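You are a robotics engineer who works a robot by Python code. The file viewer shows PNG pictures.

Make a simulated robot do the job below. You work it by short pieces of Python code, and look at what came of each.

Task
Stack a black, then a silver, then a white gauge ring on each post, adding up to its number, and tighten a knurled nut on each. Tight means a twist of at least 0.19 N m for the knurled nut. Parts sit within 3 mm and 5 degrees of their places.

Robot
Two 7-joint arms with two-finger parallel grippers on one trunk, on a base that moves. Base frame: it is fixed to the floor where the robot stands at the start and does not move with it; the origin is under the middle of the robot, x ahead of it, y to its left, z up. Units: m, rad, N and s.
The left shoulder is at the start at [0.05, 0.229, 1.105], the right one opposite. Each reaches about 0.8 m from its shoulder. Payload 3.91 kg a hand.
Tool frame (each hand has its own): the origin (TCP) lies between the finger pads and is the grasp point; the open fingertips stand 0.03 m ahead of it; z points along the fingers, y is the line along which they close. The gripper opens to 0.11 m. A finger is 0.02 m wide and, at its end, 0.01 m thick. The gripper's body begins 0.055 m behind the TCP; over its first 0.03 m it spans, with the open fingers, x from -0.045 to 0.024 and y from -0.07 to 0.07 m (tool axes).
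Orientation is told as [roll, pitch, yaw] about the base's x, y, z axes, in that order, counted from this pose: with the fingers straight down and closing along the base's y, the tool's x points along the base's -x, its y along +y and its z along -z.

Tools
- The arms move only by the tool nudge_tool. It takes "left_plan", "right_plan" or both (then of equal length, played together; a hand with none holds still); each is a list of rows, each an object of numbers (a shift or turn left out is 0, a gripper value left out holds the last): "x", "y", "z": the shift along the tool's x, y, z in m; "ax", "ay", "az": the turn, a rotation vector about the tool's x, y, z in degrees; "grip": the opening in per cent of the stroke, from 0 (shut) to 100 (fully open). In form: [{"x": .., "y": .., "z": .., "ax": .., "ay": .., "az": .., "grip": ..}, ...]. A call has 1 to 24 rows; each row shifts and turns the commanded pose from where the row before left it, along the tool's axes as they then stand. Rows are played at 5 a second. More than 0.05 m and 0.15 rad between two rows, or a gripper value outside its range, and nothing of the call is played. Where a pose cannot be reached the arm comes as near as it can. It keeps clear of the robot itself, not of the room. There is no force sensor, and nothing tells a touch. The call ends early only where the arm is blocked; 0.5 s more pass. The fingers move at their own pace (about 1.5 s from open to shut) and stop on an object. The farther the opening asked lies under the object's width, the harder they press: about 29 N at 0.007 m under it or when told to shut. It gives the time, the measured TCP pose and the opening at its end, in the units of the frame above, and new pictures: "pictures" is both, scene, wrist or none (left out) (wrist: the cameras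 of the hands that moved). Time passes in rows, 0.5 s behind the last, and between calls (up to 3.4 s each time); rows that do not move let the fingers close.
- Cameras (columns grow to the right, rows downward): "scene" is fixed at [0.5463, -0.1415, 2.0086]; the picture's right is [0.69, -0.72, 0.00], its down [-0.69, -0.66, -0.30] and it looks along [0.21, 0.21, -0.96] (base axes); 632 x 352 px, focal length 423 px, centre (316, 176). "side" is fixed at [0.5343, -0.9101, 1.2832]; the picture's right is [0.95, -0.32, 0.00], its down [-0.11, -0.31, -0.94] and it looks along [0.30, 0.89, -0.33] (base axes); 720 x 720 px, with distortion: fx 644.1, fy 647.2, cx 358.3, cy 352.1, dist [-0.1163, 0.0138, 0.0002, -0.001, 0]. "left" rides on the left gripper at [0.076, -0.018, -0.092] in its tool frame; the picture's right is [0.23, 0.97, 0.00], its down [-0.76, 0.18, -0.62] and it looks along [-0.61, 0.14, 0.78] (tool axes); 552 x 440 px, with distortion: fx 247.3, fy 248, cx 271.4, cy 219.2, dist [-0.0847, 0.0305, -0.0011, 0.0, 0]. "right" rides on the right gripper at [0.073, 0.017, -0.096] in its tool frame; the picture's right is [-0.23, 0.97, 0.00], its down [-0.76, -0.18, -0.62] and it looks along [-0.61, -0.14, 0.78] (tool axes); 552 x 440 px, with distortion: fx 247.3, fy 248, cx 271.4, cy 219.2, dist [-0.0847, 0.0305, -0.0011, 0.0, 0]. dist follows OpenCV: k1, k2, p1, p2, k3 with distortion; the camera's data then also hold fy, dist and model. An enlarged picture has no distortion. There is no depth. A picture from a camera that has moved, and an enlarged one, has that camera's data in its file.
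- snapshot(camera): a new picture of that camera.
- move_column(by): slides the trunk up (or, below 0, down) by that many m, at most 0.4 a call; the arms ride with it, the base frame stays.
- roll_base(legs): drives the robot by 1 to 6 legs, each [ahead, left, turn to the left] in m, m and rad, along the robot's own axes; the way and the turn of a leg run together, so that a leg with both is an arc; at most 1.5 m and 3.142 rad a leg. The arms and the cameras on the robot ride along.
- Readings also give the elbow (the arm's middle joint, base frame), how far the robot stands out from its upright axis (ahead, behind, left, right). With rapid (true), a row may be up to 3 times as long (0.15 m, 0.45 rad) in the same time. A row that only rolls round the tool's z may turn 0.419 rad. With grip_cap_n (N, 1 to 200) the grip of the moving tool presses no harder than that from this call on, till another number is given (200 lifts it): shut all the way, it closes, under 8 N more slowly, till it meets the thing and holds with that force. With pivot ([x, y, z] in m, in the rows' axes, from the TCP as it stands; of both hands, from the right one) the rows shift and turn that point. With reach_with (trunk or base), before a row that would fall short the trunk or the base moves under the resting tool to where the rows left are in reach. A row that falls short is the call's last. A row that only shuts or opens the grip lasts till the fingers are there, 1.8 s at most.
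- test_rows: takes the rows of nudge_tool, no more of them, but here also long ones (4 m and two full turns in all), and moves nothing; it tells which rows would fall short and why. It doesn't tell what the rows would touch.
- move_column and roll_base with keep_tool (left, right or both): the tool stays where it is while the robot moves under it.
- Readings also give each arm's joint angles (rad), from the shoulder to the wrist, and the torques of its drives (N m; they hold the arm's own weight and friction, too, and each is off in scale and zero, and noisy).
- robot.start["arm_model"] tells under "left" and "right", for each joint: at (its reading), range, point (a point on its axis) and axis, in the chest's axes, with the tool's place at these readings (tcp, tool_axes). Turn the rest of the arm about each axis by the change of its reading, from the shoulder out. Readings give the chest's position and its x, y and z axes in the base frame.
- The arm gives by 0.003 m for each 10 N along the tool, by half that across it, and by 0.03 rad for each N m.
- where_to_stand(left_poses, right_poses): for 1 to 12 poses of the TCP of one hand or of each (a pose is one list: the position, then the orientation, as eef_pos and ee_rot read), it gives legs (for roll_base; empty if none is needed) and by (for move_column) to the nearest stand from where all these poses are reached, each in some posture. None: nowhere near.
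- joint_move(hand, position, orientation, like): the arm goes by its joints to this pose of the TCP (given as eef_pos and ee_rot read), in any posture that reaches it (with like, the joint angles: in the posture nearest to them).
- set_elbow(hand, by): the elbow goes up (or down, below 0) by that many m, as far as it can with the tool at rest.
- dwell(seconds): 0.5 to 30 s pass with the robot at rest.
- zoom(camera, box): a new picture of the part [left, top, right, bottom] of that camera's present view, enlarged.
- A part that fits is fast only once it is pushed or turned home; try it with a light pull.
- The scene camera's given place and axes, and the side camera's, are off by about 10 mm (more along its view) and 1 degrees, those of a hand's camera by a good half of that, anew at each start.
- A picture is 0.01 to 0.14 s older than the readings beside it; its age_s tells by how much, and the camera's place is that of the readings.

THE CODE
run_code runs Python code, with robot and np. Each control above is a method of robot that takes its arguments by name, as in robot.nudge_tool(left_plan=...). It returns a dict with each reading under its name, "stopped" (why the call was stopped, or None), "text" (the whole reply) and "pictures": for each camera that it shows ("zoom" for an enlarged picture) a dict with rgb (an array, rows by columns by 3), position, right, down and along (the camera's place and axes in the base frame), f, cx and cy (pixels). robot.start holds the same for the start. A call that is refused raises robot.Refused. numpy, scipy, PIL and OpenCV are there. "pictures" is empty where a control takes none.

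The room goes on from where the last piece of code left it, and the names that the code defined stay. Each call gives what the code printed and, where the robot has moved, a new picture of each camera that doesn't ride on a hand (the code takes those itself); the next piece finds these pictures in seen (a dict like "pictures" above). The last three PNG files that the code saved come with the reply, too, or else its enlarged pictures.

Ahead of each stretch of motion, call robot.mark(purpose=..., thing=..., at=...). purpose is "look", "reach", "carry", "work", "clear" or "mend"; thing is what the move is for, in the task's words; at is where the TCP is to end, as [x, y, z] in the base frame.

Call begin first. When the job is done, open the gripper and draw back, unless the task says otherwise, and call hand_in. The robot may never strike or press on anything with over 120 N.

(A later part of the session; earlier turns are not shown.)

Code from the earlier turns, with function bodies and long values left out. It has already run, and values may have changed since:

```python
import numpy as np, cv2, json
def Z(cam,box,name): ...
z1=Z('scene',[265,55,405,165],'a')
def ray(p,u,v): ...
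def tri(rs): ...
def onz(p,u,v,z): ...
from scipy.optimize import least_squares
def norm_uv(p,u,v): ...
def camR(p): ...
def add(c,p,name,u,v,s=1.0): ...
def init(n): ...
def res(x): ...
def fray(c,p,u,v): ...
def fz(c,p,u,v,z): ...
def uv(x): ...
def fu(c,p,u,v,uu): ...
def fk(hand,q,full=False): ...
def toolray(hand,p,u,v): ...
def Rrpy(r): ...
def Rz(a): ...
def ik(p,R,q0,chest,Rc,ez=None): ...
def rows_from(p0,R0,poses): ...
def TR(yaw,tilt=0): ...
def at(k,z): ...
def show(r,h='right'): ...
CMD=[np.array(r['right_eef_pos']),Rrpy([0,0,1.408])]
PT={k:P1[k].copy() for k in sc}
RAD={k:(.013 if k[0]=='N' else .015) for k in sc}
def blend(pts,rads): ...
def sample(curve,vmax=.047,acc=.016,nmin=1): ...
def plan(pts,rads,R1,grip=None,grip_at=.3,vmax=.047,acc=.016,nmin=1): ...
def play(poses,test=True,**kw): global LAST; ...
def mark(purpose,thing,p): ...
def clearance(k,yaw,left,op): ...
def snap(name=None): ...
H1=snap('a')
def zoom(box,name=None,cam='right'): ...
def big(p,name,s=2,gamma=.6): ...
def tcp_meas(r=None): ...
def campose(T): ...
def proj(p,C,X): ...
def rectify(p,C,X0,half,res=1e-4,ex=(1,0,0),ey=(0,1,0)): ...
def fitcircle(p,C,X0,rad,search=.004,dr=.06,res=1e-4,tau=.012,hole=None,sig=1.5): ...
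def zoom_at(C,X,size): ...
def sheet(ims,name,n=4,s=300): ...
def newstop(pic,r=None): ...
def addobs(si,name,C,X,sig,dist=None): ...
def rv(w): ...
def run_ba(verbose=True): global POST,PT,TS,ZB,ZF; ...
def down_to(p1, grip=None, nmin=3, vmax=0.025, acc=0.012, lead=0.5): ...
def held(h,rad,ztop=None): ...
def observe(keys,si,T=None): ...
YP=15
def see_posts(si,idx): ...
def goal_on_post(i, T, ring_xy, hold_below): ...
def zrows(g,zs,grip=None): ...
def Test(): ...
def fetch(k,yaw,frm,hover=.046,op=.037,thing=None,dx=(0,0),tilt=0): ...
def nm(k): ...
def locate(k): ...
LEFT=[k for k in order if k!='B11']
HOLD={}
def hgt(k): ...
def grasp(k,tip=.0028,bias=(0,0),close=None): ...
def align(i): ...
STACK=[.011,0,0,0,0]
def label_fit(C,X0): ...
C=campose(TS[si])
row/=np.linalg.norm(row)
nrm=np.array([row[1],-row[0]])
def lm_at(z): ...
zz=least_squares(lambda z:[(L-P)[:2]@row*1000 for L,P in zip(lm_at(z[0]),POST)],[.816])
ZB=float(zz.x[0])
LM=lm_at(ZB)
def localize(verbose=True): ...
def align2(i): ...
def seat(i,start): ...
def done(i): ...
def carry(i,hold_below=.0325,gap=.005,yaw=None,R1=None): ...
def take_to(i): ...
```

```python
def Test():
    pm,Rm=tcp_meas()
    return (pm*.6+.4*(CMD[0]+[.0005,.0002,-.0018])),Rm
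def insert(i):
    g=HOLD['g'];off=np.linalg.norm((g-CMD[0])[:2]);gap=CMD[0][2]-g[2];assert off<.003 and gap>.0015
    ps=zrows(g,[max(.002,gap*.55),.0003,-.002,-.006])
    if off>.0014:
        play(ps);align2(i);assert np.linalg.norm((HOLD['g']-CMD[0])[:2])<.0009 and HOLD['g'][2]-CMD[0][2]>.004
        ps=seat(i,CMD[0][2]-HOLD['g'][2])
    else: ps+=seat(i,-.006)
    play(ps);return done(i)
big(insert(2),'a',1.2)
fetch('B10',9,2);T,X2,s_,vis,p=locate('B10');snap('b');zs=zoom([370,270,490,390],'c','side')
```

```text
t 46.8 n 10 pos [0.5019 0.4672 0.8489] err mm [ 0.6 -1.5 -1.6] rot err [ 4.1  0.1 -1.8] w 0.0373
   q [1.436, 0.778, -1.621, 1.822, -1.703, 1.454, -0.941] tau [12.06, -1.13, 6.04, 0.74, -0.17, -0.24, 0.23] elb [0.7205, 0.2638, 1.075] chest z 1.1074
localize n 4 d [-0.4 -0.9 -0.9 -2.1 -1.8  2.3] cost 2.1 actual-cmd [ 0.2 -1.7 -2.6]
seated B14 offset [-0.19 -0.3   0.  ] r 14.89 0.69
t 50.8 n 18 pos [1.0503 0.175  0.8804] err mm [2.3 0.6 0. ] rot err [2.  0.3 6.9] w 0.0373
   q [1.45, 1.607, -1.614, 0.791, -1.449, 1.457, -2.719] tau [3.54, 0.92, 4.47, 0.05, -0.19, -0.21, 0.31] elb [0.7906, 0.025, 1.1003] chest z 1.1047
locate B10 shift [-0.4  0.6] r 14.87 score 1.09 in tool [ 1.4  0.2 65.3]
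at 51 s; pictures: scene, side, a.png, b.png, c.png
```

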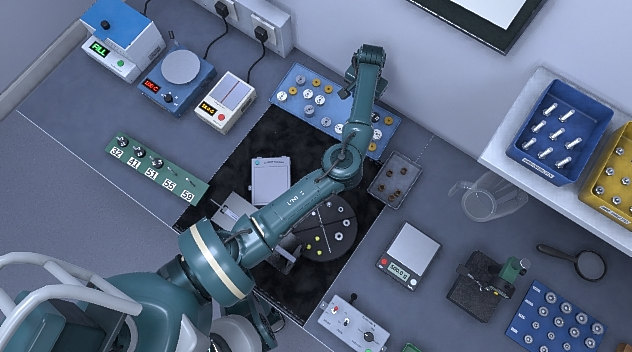

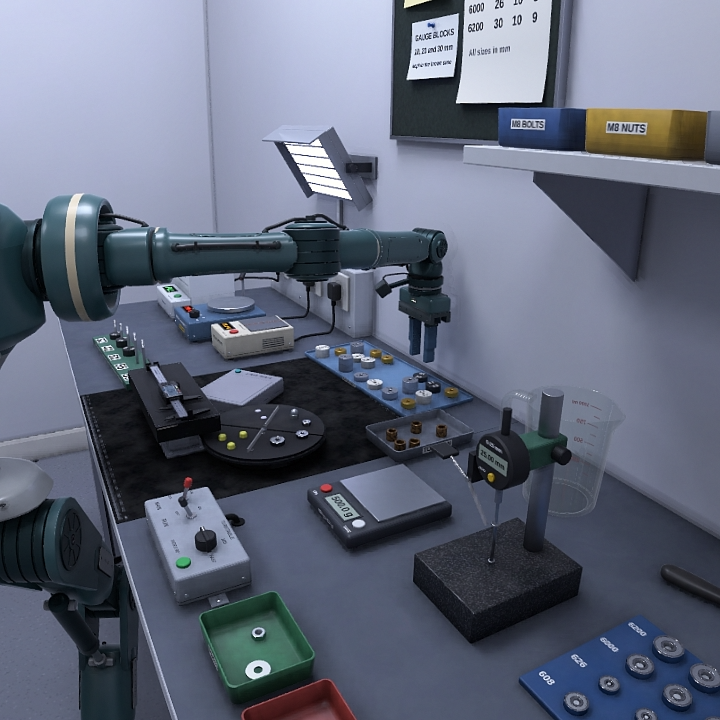

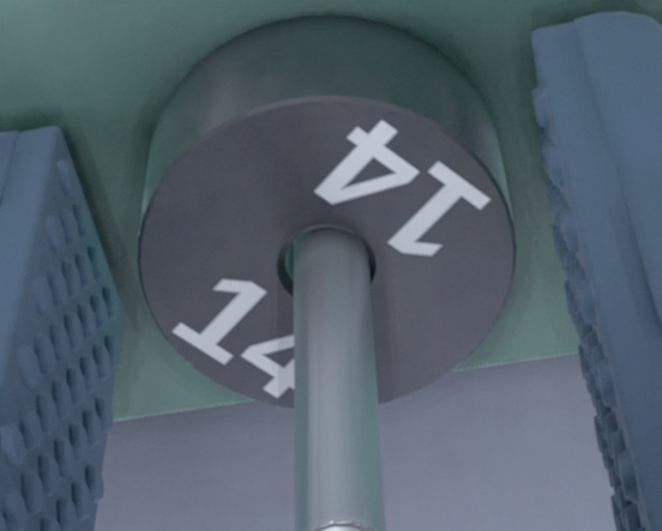

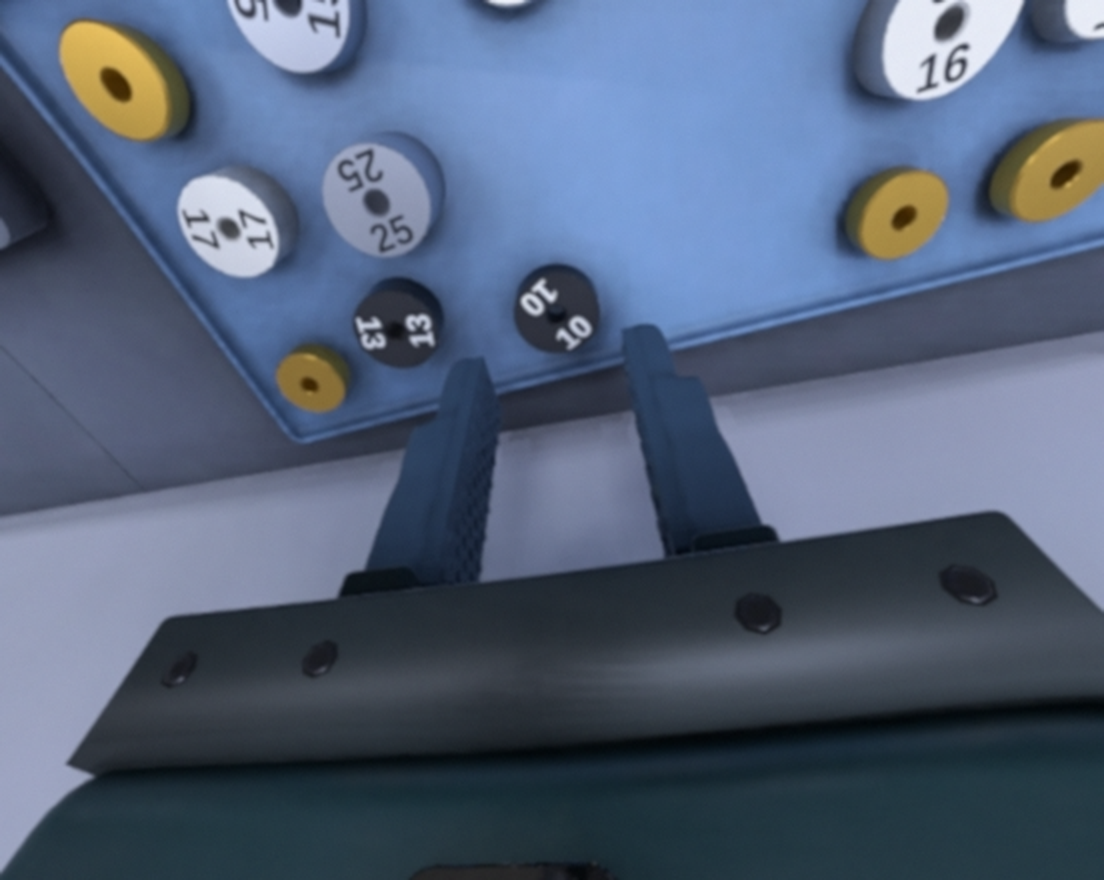

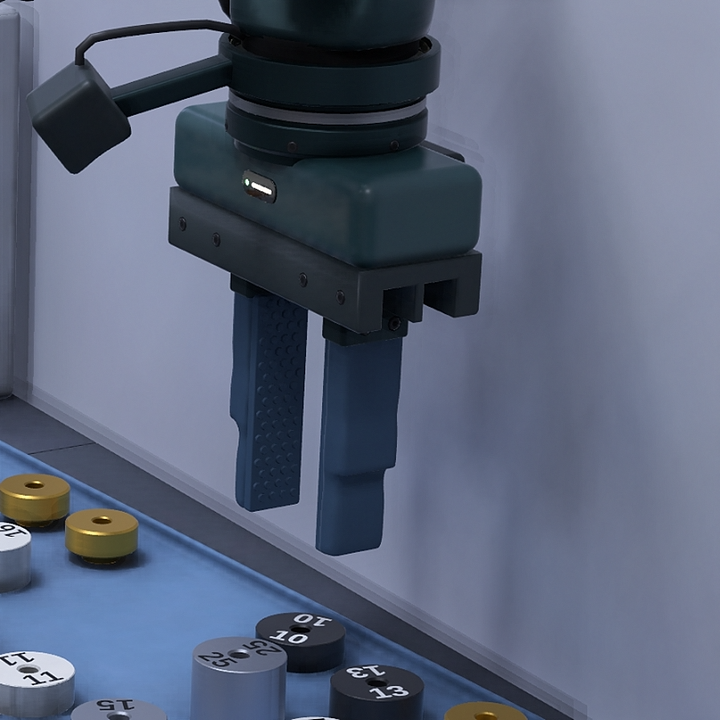

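```python
C=campose(Test())
def hz(q,z,p=None):
    d=C[1]@np.r_[norm_uv(p or H1,q[0]/2,q[1]/2),1];return C[0]+d*(z-C[0][2])/d[2]
for q in [(135,491),(395,453),(720,394),(1100,333)]: print('wall',uv(hz(q,.80)))
print('N4',uv(PT['N4']),'B13',uv(PT['B13']),'N1',uv(PT['N1']),'N2',uv(PT['N2']))
big(zoom([110,150,220,238]),'c')
grasp('B10',.0025);take_to(3);vis=align2(3);big(zoom([215,125,345,235]),'b',1.2)
```

```text
wall [ 1.1156 -0.2247  0.8   ]
wall [ 1.1196 -0.0779  0.8   ]
wall [1.1177 0.0687 0.8   ]
wall [1.1197 0.2187 0.8   ]
N4 [ 1.0685 -0.0876  0.8175] B13 [ 1.0554 -0.0468  0.8174] N1 [1.0485 0.1627 0.8175] N2 [1.0515 0.1194 0.8175]
locate B10 shift [-0.5  0.6] r 14.86 score 1.09 in tool [ 1.4  0.3 65.3]
t 53.0 n 5 pos [1.0467 0.1734 0.8351] err mm [ 0.1 -1.2 -2.5] rot err [ 0.3 -2.   6.9] w 0.0289
   q [1.339, 1.576, -1.717, 0.77, -1.292, 1.311, -2.738] tau [3.98, 2.53, 4.15, -0.94, -0.05, -0.13, 0.28] elb [0.7909, 0.0346, 1.0974] chest z 1.1047
held: at assumed z [-2.03 -0.17 22.5 ] r 14.92 by size [-2.41 -0.24 23.09] score 0.91
t 57.1 n 18 pos [0.5137 0.4035 0.9202] err mm [-0.3 -1.7 -1.2] rot err [0.2 3.2 2.2] w 0.0289
   q [1.597, 0.96, -1.571, 2.1, -1.546, 1.578, -0.853] tau [10.14, -1.06, 5.91, 0.1, -0.13, -0.2, 0.23] elb [0.7509, 0.2182, 1.1077] chest z 1.1016
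held: at assumed z [-1.93 -0.14 22.5 ] r 14.82 by size [-2.84 -0.31 23.91] score 0.95
localize n 7 d [ 0.2 -0.2  0.2 -0.4 -0.4 -0.6] cost 0.5 actual-cmd [ 0.2 -1.2 -1.3]
move [ 0.77  1.48 -4.91]
at 57 s; pictures: scene, side, c.png, b.png
```

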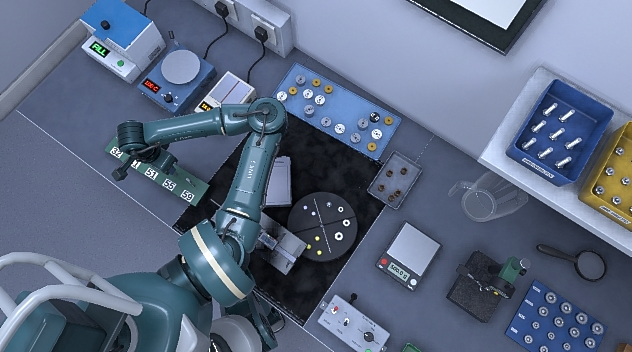

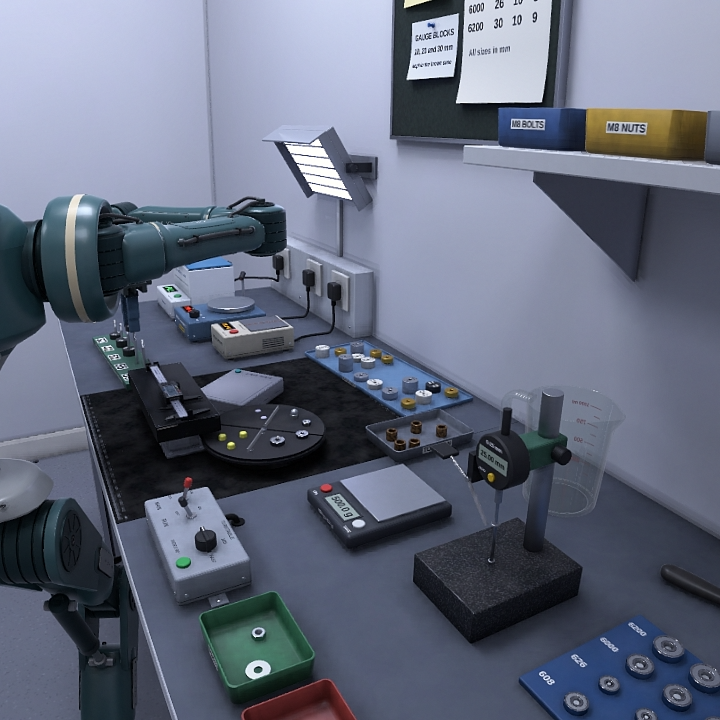

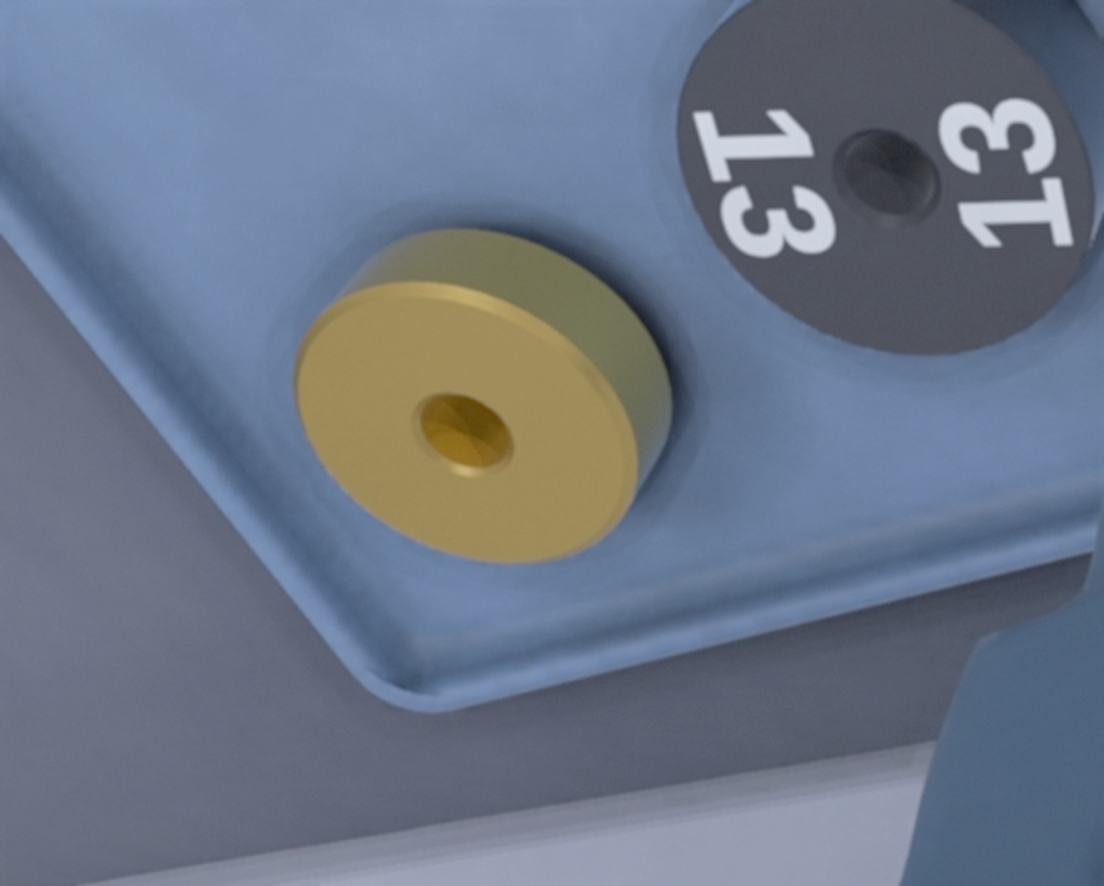

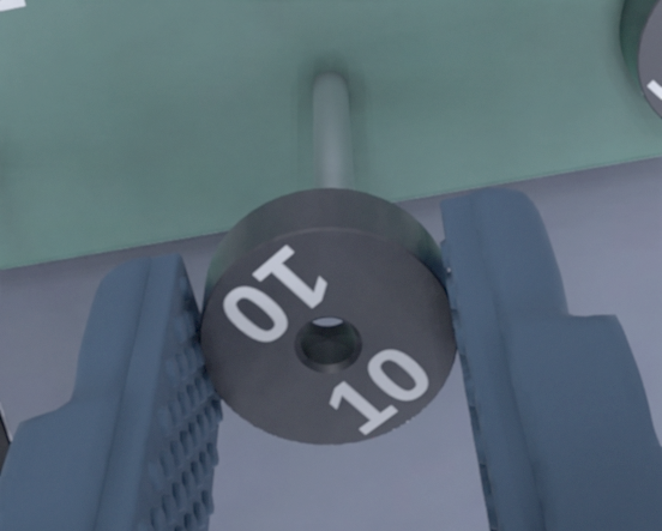

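```python
def localize_tray(skip=()):
    T=Test();C=campose(T);O=[]
    cand=sorted([k for k in LEFT if k not in skip],key=lambda k:np.linalg.norm(PT[k]-T[0]))
    for k in cand:
        q=proj(H1,C,PT[k])[0]
        if len(O)>=6 or not(35<q[0]<517 and 30<q[1]<245) or (215<q[0]<360 and q[1]>160): continue
        X2,rr,s_,vis=fitcircle(zoom_at(C,PT[k],.027),C,PT[k],RAD[k],search=.003,dr=.025,res=1.5e-4,sig=1.1,tau=.016)
        if s_>.72: v=C[1].T@(X2-C[0]);O.append((PT[k],v[:2]/v[2]))
    def f(x):
        Cc=campose((T[0]+x[:3]*1e-3,rv(x[3:]*1e-3)@T[1]));r=[x[:3]/.8,x[3:]/2]
        for X,q in O:
            v=Cc[1].T@(X-Cc[0]);r.append((v[:2]/v[2]-q)/.0015)
        return np.concatenate(r)
    s=least_squares(f,np.zeros(6),loss='soft_l1');T2=(T[0]+s.x[:3]*1e-3,rv(s.x[3:]*1e-3)@T[1])
    print('tray localize n',len(O),'d',np.round(s.x,1),'cost',round(s.cost,1),'actual-cmd',np.round((T2[0]-CMD[0])*1000,1))
    return T2
def locate(k):
    T=localize_tray();C=campose(T);p=zoom_at(C,PT[k],.03)
    X2,rr,s_,vis=fitcircle(p,C,PT[k],RAD[k],search=.004,dr=.03,hole=.0039)
    print('locate',k,'shift',np.round((X2-PT[k])*1000,1)[:2],'r',round(rr*1000,2),'score',round(s_,2),'in tool',np.round(T[1].T@(X2-T[0])*1000,1))
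    return T,X2,s_,vis,p
def grasp(k,tip=.003,bias=(0,0),close=None):
    T,X2,s_,vis,p=locate(k)
    assert s_>.6 and np.linalg.norm(X2-PT[k])<.0038
    goal=np.r_[X2[:2],ZF+tip]-CMD[1][:,2]*.03+CMD[1]@np.r_[bias,0];p1=CMD[0]+goal-T[0]
    ps=down_to(p1);ps.append((p1,CMD[1].copy(),(close or 2*RAD[k]*1000-6)/1.1))
    r=play(ps);assert abs(r['right_gripper_width']-2*RAD[k]+.001)<.002
    LEFT.remove(k);T=localize_tray();HOLD.update(k=k,below=T[0][2]-ZF);print('below',round(HOLD['below']*1000,1))
def carry(i,hold_below=.0325,gap=.005,yaw=None,R1=None):
    p0=CMD[0].copy();tgt=POST[i].copy();tgt[2]+=gap+hold_below+.0015;tgt[:2]-=[0,-.0008]
    if 'ring' in HOLD: tgt[:2]-=(TR(YP if yaw is None else yaw)@np.r_[HOLD['ring'][:2],0])[:2]
    zc=max(.948,tgt[2]+.03);d=tgt-p0;d[2]=0;d/=np.linalg.norm(d)
    a=p0.copy();a[2]=zc-.015;m=tgt.copy();m[2]=zc+.012
    return plan([a,m,tgt],[(.065,.12),(.10,m[2]-tgt[2]-.004)],TR(YP if yaw is None else yaw) if R1 is None else R1,acc=.014),tgt
HOLD['below']=.0319;align2(3)
big(insert(3),'a',1.2)
fetch('B13',-15,3);snap('b')
```

```text
held: at assumed z [-1.57 -0.09 21.9 ] r 14.79 by size [-2.61 -0.29 23.51] score 0.97
localize n 7 d [ 0.2 -0.2  0.2 -0.4 -0.4 -0.6] cost 0.4 actual-cmd [ 0.2 -1.2 -1.3]
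move [ 1.13  1.53 -5.51]
t 58.2 n 4 pos [0.5154 0.4066 0.9086] err mm [ 0.2 -0.2 -1.3] rot err [-2.2  0.4  1.2] w 0.0289
   q [1.571, 0.956, -1.587, 2.091, -1.576, 1.559, -0.862] tau [10.74, -0.95, 6.27, 0.33, -0.31, -0.53, 0.27] elb [0.749, 0.2206, 1.103] chest z 1.1016
held: at assumed z [-1.57 -0.09 21.9 ] r 14.79 by size [-2.65 -0.29 23.57] score 0.99
localize n 7 d [ 0.3 -0.6 -1.3 -0.8  0.1  0.4] cost 1.0 actual-cmd [ 0.7 -0.6 -2.8]
move [-0.52 -0.49  7.5 ]
t 59.6 n 6 pos [0.5153 0.4063 0.8486] err mm [ 0.7  0.  -1.5] rot err [-0.8  2.9  0.2] w 0.0369
   q [1.45, 0.948, -1.648, 2.068, -1.714, 1.45, -0.862] tau [10.76, -0.93, 5.95, 1.42, -0.05, -0.07, 0.3] elb [0.7481, 0.222, 1.0765] chest z 1.1016
localize n 4 d [ 0.6 -0.4 -0.5 -0.4 -0.9  0.8] cost 1.3 actual-cmd [ 1.2 -0.3 -2.1]
seated B10 offset [-0.67  0.15  0.  ] r 14.85 0.65
t 63.7 n 18 pos [1.0489 0.1175 0.8777] err mm [-0.4 -0.5 -2.7] rot err [0.  0.  1.8] w 0.0369
   q [1.538, 1.744, -1.705, 0.871, -1.457, 1.447, -2.353] tau [1.54, -1.07, 4.68, -0.19, -0.08, -0.22, 0.26] elb [0.7814, -0.0143, 1.104] chest z 1.1035
at 64 s; pictures: scene, side, a.png, b.png
```

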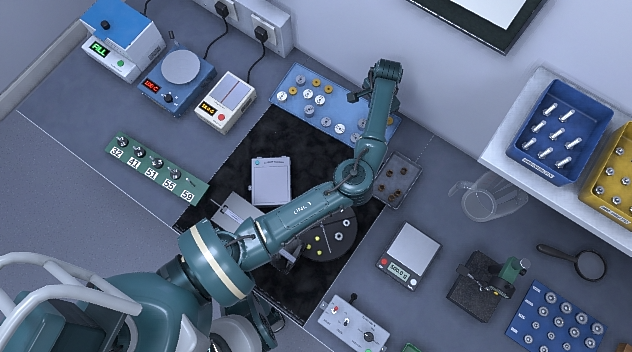

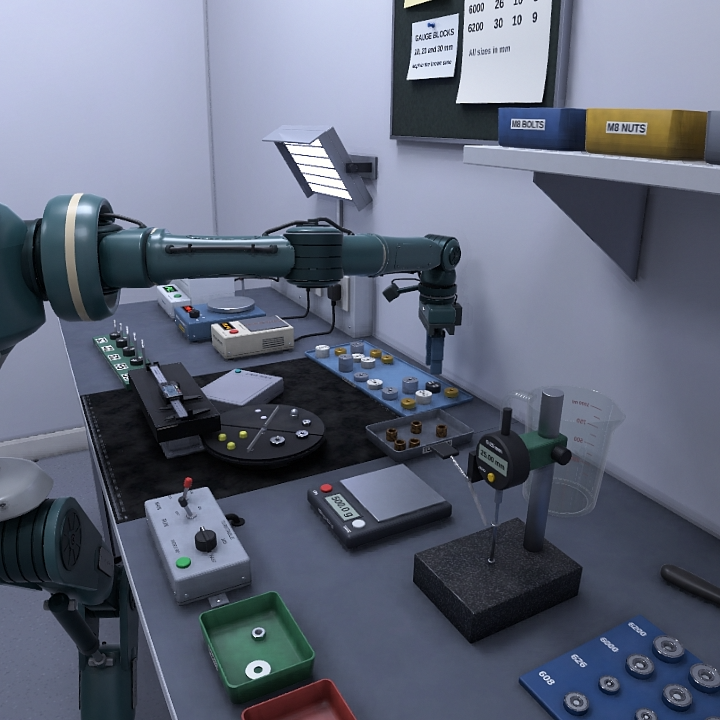

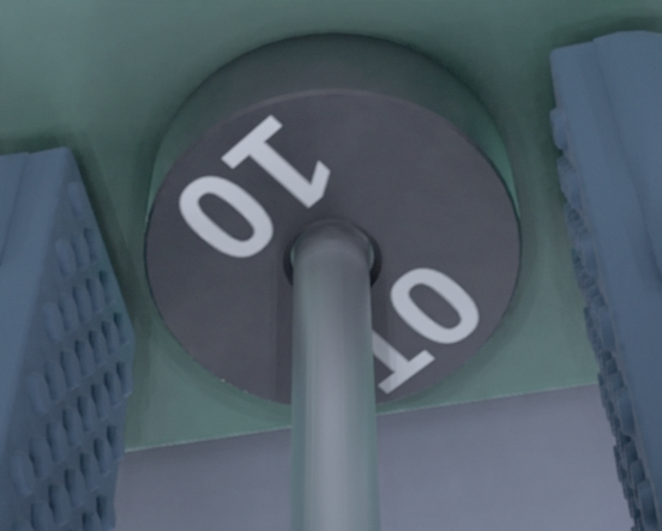

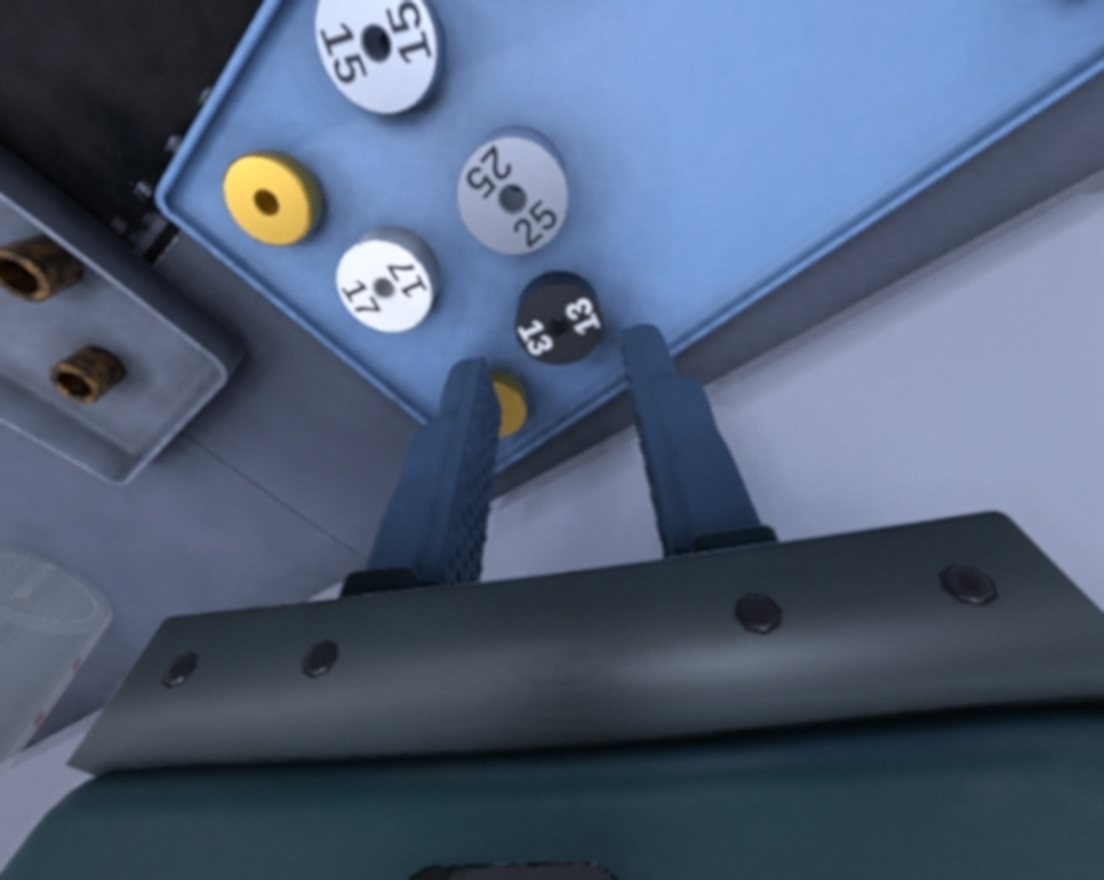

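```python
print(clearance('B13',-15,LEFT,.037))
grasp('B13',.0035);take_to(4);vis=align2(4);big(zoom([215,125,345,235]),'b',1.2);snap('a')
```

```text
(np.float64(0.005881118913671062), 'N4', np.float64(0.012931077083053667), np.float64(0.00922622739214285))
tray localize n 3 d [-0.4  0.4  0.4 -0.4  0.2  0.5] cost 1.7 actual-cmd [-0.4  0.2 -1.9]
locate B13 shift [0.1 0.3] r 14.99 score 1.08 in tool [-1.   0.5 61.1]
t 65.8 n 5 pos [1.0498 0.1179 0.8377] err mm [-0.6 -0.2 -2.1] rot err [ 1.4 -2.4  0.8] w 0.0292
   q [1.487, 1.7, -1.859, 0.822, -1.306, 1.307, -2.384] tau [2.26, 0.09, 4.39, -1.06, -0.11, -0.13, 0.26] elb [0.7831, -0.0043, 1.0983] chest z 1.1034
tray localize n 3 d [-0.   0.8  0.7 -0.8  0.   0.8] cost 2.8 actual-cmd [-0.2  0.7 -1.3]
below 34.1
held: at assumed z [ 0.01 -0.03 21.13] r 14.72 by size [-1.37 -0.29 23.28] score 0.93
t 69.8 n 18 pos [0.532  0.345  0.9247] err mm [ 0.6  0.4 -2.7] rot err [ 1.4  2.4 -0.8] w 0.0292
   q [1.564, 1.141, -1.524, 2.316, -1.545, 1.6, -0.817] tau [8.34, -0.65, 5.33, 0.48, -0.14, -0.21, 0.26] elb [0.7769, 0.1698, 1.1083] chest z 1.1057
held: at assumed z [-0.1  -0.01 21.13] r 14.76 by size [-1.3  -0.24 23.01] score 0.93
localize n 5 d [ 0.1 -0.4 -0.2 -2.1 -1.3 -0.4] cost 1.3 actual-cmd [ 0.7 -0.  -2.5]
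move [-0.73 -0.78 -3.96]
at 70 s; pictures: scene, side, b.png, a.png
```

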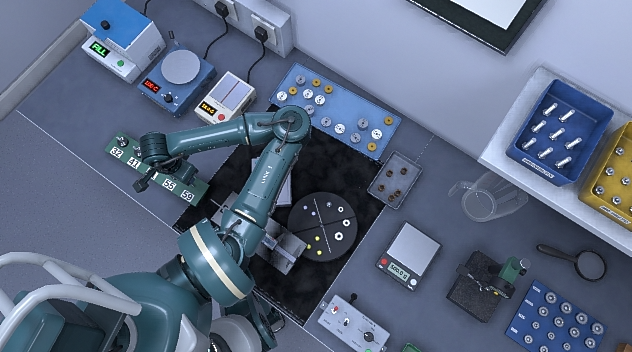

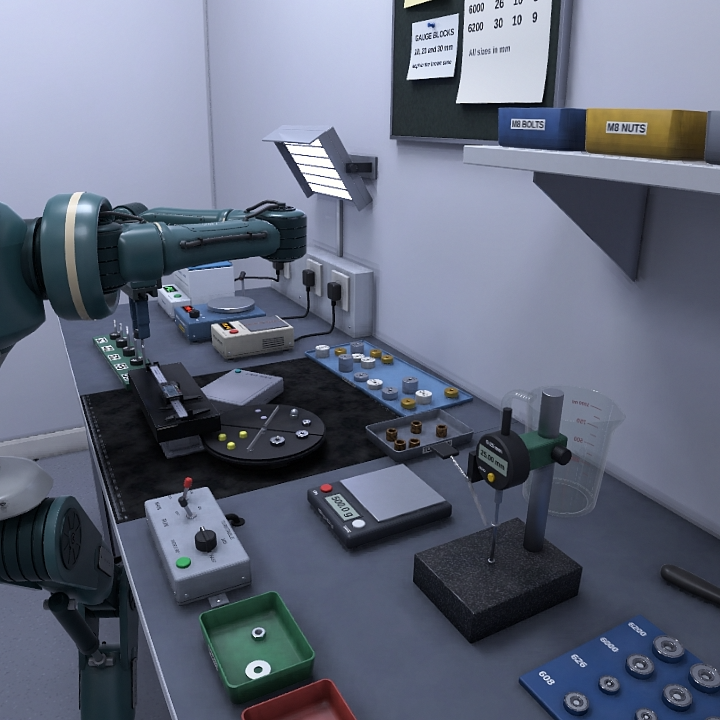

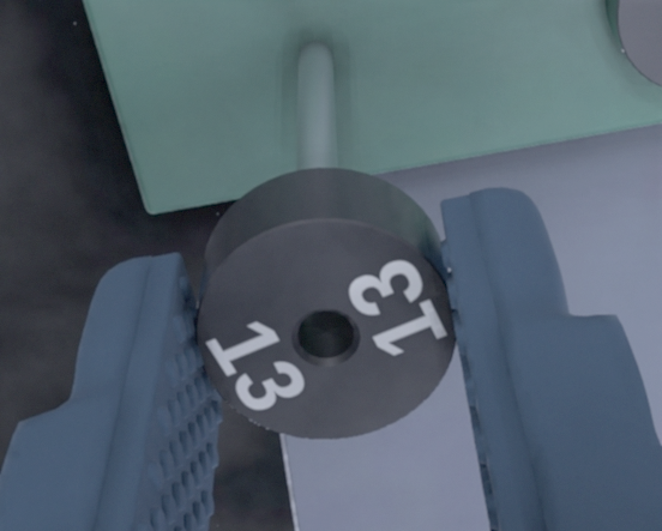

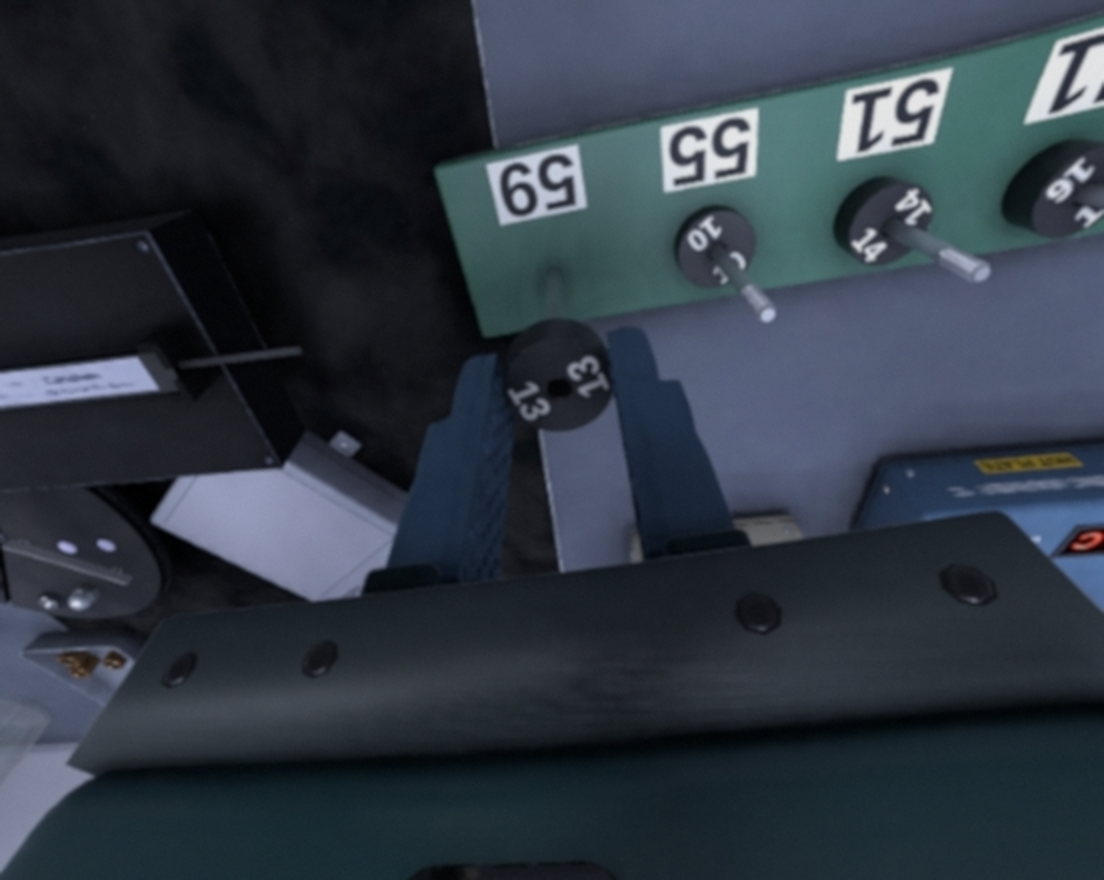

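```python
big(insert(4),'a',1.2)
def edge(a,b): return uv(fz('scene',z1,*a,.809))[:2],uv(fz('scene',z1,*b,.809))[:2]
E=[edge((200,28),(520,199)),edge((525,215),(461,330)),edge((445,334),(112,152)),edge((108,138),(184,30))]
def inter(e1,e2):
    t=np.linalg.solve(np.c_[e1[1]-e1[0],e2[0]-e2[1]],e2[0]-e1[0]);return e1[0]+t[0]*(e1[1]-e1[0])
TRAYC=[inter(E[i-1],E[i]) for i in range(4)];print(np.array(TRAYC))
left=list(LEFT)
for k in LEFT:
    print(k,' | '.join('%d: %.0f%s r%.0f w%.0f'%((y,)+tuple(v*1000 if not isinstance(v,str) else v for v in clearance(k,y,left,2*RAD[k]+.006))) for y in (-44,-36,-28,-21,-14,-6,9,20)))
    left.remove(k)
```

```text
t 72.0 n 10 pos [0.53   0.3421 0.8504] err mm [-0.7 -1.7 -1.7] rot err [-1.   3.9 -2.8] w 0.0371
   q [1.41, 1.127, -1.655, 2.297, -1.773, 1.445, -0.806] tau [8.43, 0.13, 5.43, 1.6, 0.02, -0.17, 0.22] elb [0.7775, 0.1714, 1.0809] chest z 1.1055
localize n 3 d [-0.5 -0.9 -0.7 -1.2 -0.9  0.6] cost 1.4 actual-cmd [-0.7 -1.8 -2.4]
seated B13 offset [-0.33 -0.38  0.  ] r 14.89 0.68
[[ 1.0728  0.2608]
 [ 1.1    -0.1167]
 [ 0.9467 -0.1317]
 [ 0.916   0.2497]]
S10 -44: 15W11 r-5 w95 | -36: 11W11 r-4 w98 | -28: 7W11 r-2 w103 | -21: 5W11 r-0 w104 | -14: 3W11 r2 w106 | -6: 2W11 r5 w108 | 9: 3W11 r12 w116 | 20: 3W11 r11 w110
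S15 -44: 4S25 r-7 w89 | -36: 7S25 r-6 w92 | -28: 10S25 r-4 w97 | -21: 11W11 r-2 w98 | -14: 10W11 r0 w100 | -6: 10W11 r3 w102 | 9: 12W11 r10 w110 | 20: 11W11 r9 w104
S20 -44: 3N3 r18 w28 | -36: 5W10 r19 w31 | -28: 6W10 r19 w36 | -21: 7W10 r18 w37 | -14: 7W10 r18 w39 | -6: 6W10 r17 w41 | 9: 6W10 r18 w49 | 20: 6N1 r18 w43
S25 -44: 15W17 r41 w41 | -36: 11W17 r42 w44 | -28: 9W17 r44 w49 | -21: 7W17 r46 w51 | -14: 7W17 r48 w52 | -6: 7W17 r51 w55 | 9: 8W17 r58 w62 | 20: 7W17 r57 w56
S30 -44: 10W16 r-4 w98 | -36: 13W16 r-3 w102 | -28: 17W16 r-1 w106 | -21: 17W10 r1 w108 | -14: 18W10 r3 w110 | -6: 19W10 r6 w112 | 9: 24W10 r13 w120 | 20: 23W16 r12 w114
W11 -44: 66W16 r-4 w90 | -36: 65W16 r-3 w93 | -28: 65W16 r-1 w98 | -21: 66W16 r1 w100 | -14: 67W16 r3 w101 | -6: 66W16 r6 w104 | 9: 65W16 r13 w111 | 20: 65W17 r12 w105
W10 -44: 6N1 r44 w51 | -36: 7W16 r45 w54 | -28: 3W16 r47 w59 | -21: 0W16 r49 w60 | -14: -1W16 r51 w62 | -6: -2W16 r54 w64 | 9: -0W16 r61 w72 | 20: -1W16 r59 w66
W17 -44: -2N5 r16 w44 | -36: -0N5 r13 w47 | -28: 3N5 r12 w52 | -21: 6N5 r10 w54 | -14: 9N5 r10 w55 | -6: 13N5 r9 w58 | 9: 18N5 r10 w65 | 20: 21N5 r10 w59
W20 -44: 10N3 r-4 w106 | -36: 13N3 r-3 w109 | -28: 15N3 r-1 w114 | -21: 18N3 r0 w116 | -14: 20N3 r-1 w117 | -6: 19N3 r-1 w120 | 9: 14N3 r0 w127 | 20: 10N3 r-0 w121
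W16 -44: 7N2 r45 w49 | -36: 10N2 r46 w52 | -28: 14N2 r48 w57 | -21: 17N2 r50 w58 | -14: 19N1 r52 w60 | -6: 20N1 r55 w62 | 9: 24N1 r62 w70 | 20: 24N2 r60 w64
N3 -44: 50N1 r23 w69 | -36: 53N1 r21 w73 | -28: 55N1 r19 w78 | -21: 55N1 r18 w79 | -14: 53N1 r18 w81 | -6: 50N1 r17 w83 | 9: 44N1 r19 w91 | 20: 40N1 r18 w85
N1 -44: 13N2 r0 w5 | -36: 10N2 r1 w9 | -28: 7N2 r3 w13 | -21: 4N2 r4 w15 | -14: 3N2 r7 w16 | -6: 3N2 r9 w19 | 9: 4N2 r15 w26 | 20: 4N2 r14 w21
N2 -44: 173N4 r0 w2 | -36: 171N4 r1 w6 | -28: 169N4 r3 w10 | -21: 168N4 r5 w12 | -14: 167N4 r7 w13 | -6: 167N4 r9 w16 | 9: 168N4 r16 w23 | 20: 168N4 r14 w18
N5 -44: 58N4 r-5 w83 | -36: 60N4 r-3 w87 | -28: 62N4 r-2 w91 | -21: 65N4 r-0 w93 | -14: 67N4 r2 w95 | -6: 71N4 r5 w97 | 9: 76N4 r6 w105 | 20: 74N4 r6 w99
N4 -44: 1000 r-2 w-15 | -36: 1000 r-1 w-11 | -28: 1000 r1 w-7 | -21: 1000 r1 w-5 | -14: 1000 r0 w-4 | -6: 1000 r0 w-1 | 9: 1000 r1 w6 | 20: 1000 r1 w1
at 72 s; pictures: scene, side, a.png
```

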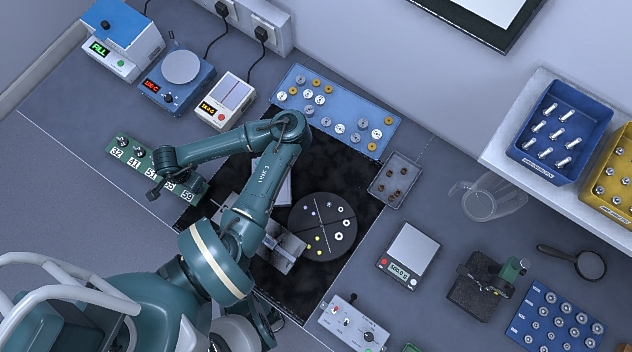

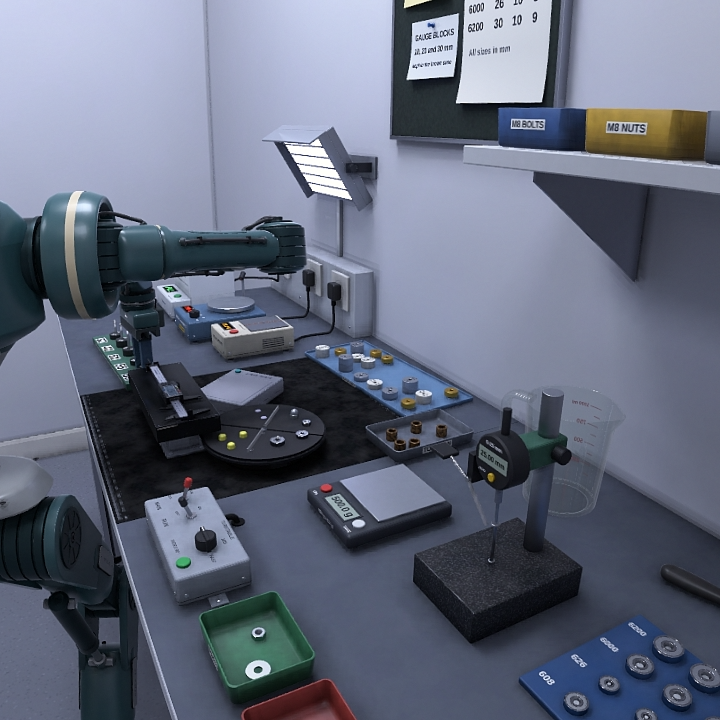

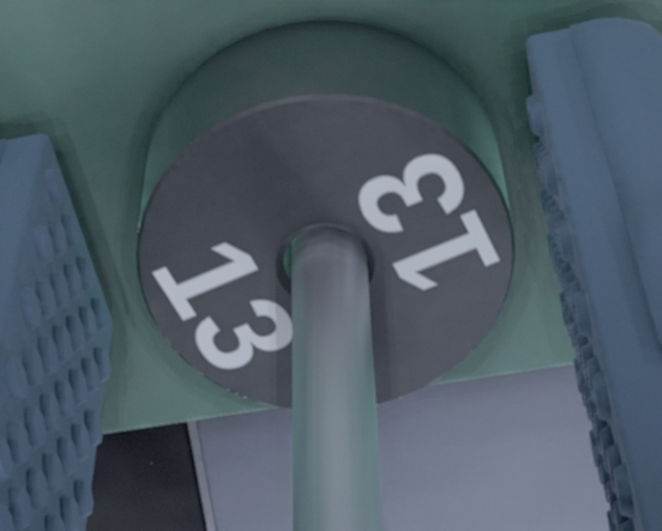

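```python
fetch('S10',-17,4,op=.037);snap('a')
grasp('S10',.003,bias=(0,.0008));take_to(0);vis=align2(0);big(zoom([215,125,345,235]),'b',1.2)
```

```text
t 75.2 n 14 pos [0.9386 0.2097 0.8778] err mm [ 1.7 -2.1 -2.6] rot err [4.7 1.7 2.7] w 0.0371
   q [1.501, 1.822, -1.634, 1.466, -1.534, 1.44, -1.798] tau [2.63, 0.08, 6.12, 0.46, -0.16, -0.21, 0.31] elb [0.7746, -0.0394, 1.1057] chest z 1.1039
tray localize n 6 d [ 0.6 -0.1  0.2 -0.8 -0.   0.5] cost 1.2 actual-cmd [ 1.8 -1.2 -2.1]
locate S10 shift [-0.1  0.1] r 14.92 score 1.12 in tool [ 1.5  0.7 63.9]
t 77.3 n 5 pos [0.9366 0.2119 0.837 ] err mm [ 0.8 -2.  -2.5] rot err [4.7 1.7 0.7] w 0.0286
   q [1.447, 1.791, -1.726, 1.449, -1.504, 1.299, -1.792] tau [3.28, 0.63, 6.01, -0.06, -0.09, -0.11, 0.29] elb [0.7788, -0.0291, 1.1094] chest z 1.1039
tray localize n 4 d [ 0.4  0.3 -0.2 -0.5  0.7  0.7] cost 1.0 actual-cmd [ 1.1 -0.8 -2.5]
below 32.7
held: at assumed z [-0.69  0.03 22.65] r 14.97 by size [-0.83  0.   22.87] score 1.02
t 81.4 n 18 pos [0.4722 0.5927 0.8977] err mm [ 0.1 -0.8 -1.2] rot err [ 0.2  3.2 -0.8] w 0.0286
   q [1.543, 0.412, -1.576, 1.203, -1.587, 1.545, -1.199] tau [15.9, -1.42, 5.83, 0.46, -0.12, -0.18, 0.29] elb [0.6351, 0.3387, 1.0942] chest z 1.1042
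held: at assumed z [-0.84 -0.09 22.65] r 14.74 by size [-2.13 -0.33 24.69] score 1.02
localize n 5 d [-0.1  0.   0.3  1.  -1.1 -1.7] cost 0.8 actual-cmd [ 0.2 -0.4 -1.1]
move [-0.27 -0.39 -5.35]
at 81 s; pictures: scene, side, a.png, b.png
```

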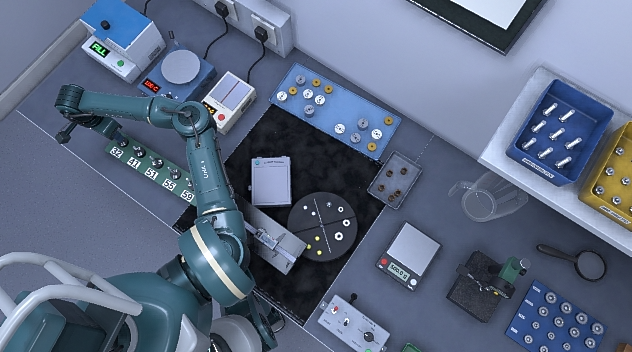

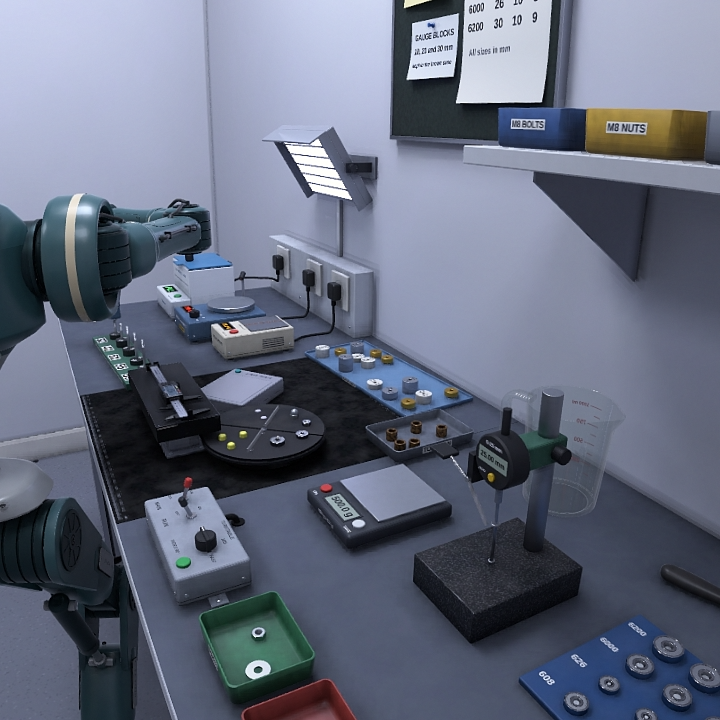

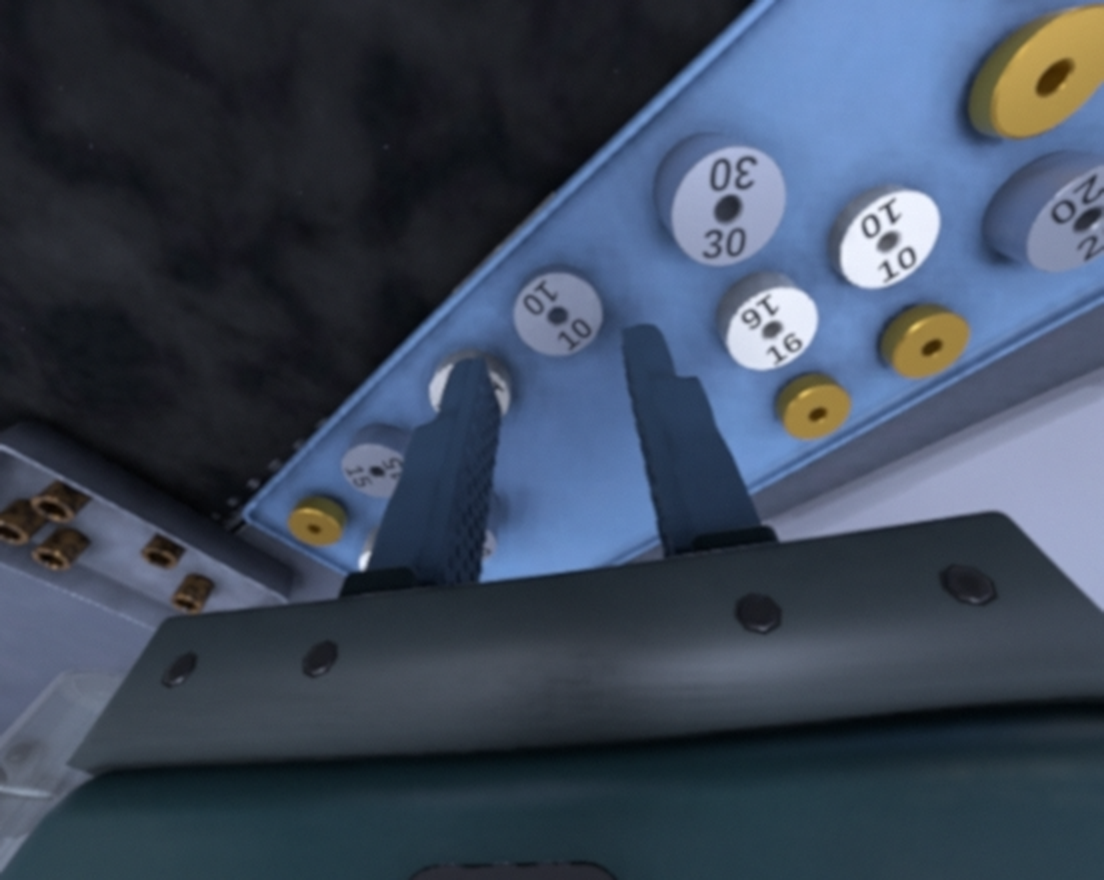

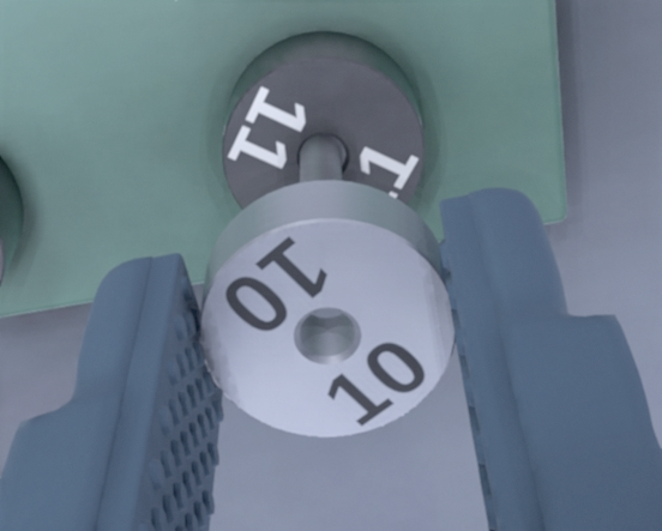

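```python
big(insert(0),'a',1.2)
fetch('S15',9,0);grasp('S15',.0035);take_to(1);vis=align2(1);big(zoom([215,125,345,235]),'b',1.2)
```

```text
t 83.3 n 8 pos [0.4716 0.5926 0.8589] err mm [-0.3 -0.5 -1.3] rot err [-0.8  2.9 -0.8] w 0.0368
   q [1.482, 0.401, -1.599, 1.183, -1.62, 1.482, -1.206] tau [15.56, -1.2, 5.73, 0.79, -0.11, -0.14, 0.28] elb [0.629, 0.3393, 1.0758] chest z 1.1042
localize n 4 d [-0.3  0.5  0.1  0.1 -0.7 -1. ] cost 0.6 actual-cmd [-0.3  0.2 -1.4]
seated S10 offset [-0.23  0.42  0.  ] r 14.99 0.81
t 87.6 n 19 pos [0.9593 0.113  0.8783] err mm [ 0.7 -0.1 -2.1] rot err [0.  0.  0.9] w 0.0368
   q [1.604, 2.03, -1.705, 1.463, -1.574, 1.464, -2.457] tau [-0.7, -1.47, 6.33, 0.69, -0.18, -0.13, 0.31] elb [0.7455, -0.0952, 1.0978] chest z 1.1058
tray localize n 4 d [ 0.2 -0.  -0.2 -0.8  0.1  1.2] cost 0.8 actual-cmd [ 0.8  0.  -2.1]
locate S15 shift [-0.1  0. ] r 15.0 score 1.11 in tool [ 0.3  0.1 58.9]
t 89.8 n 5 pos [0.9597 0.1121 0.8372] err mm [ 1.4 -1.  -2.8] rot err [ 0.3 -2.   0.9] w 0.0289
   q [1.576, 2.011, -1.803, 1.445, -1.545, 1.344, -2.459] tau [0.03, -1.33, 6.21, 0.07, -0.12, -0.1, 0.26] elb [0.7499, -0.0919, 1.0967] chest z 1.0996
tray localize n 2 d [-0.1  0.   0.5 -0.6 -0.1  1. ] cost 0.7 actual-cmd [ 1.  -0.5 -1.9]
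below 33.7
held: at assumed z [-0.05  0.02 18.68] r 14.91 by size [-0.5  -0.07 19.37] score 1.0
t 94.0 n 19 pos [0.4878 0.5317 0.9075] err mm [ 0.3  0.5 -1.4] rot err [ 0.   0.  -1.8] w 0.0289
   q [1.508, 0.611, -1.496, 1.553, -1.625, 1.607, -1.056] tau [14.18, -0.56, 6.58, 1.0, -0.16, -0.22, 0.32] elb [0.6847, 0.305, 1.0881] chest z 1.1034
held: at assumed z [-0.02 -0.03 18.68] r 14.84 by size [-0.8  -0.17 19.88] score 1.06
localize n 7 d [ 0.6 -0.6  0.1  0.1 -1.2  1.9] cost 1.0 actual-cmd [ 1.  -0.2 -1.5]
move [-1.01 -0.53 -5.  ]
at 94 s; pictures: scene, side, a.png, b.png
```

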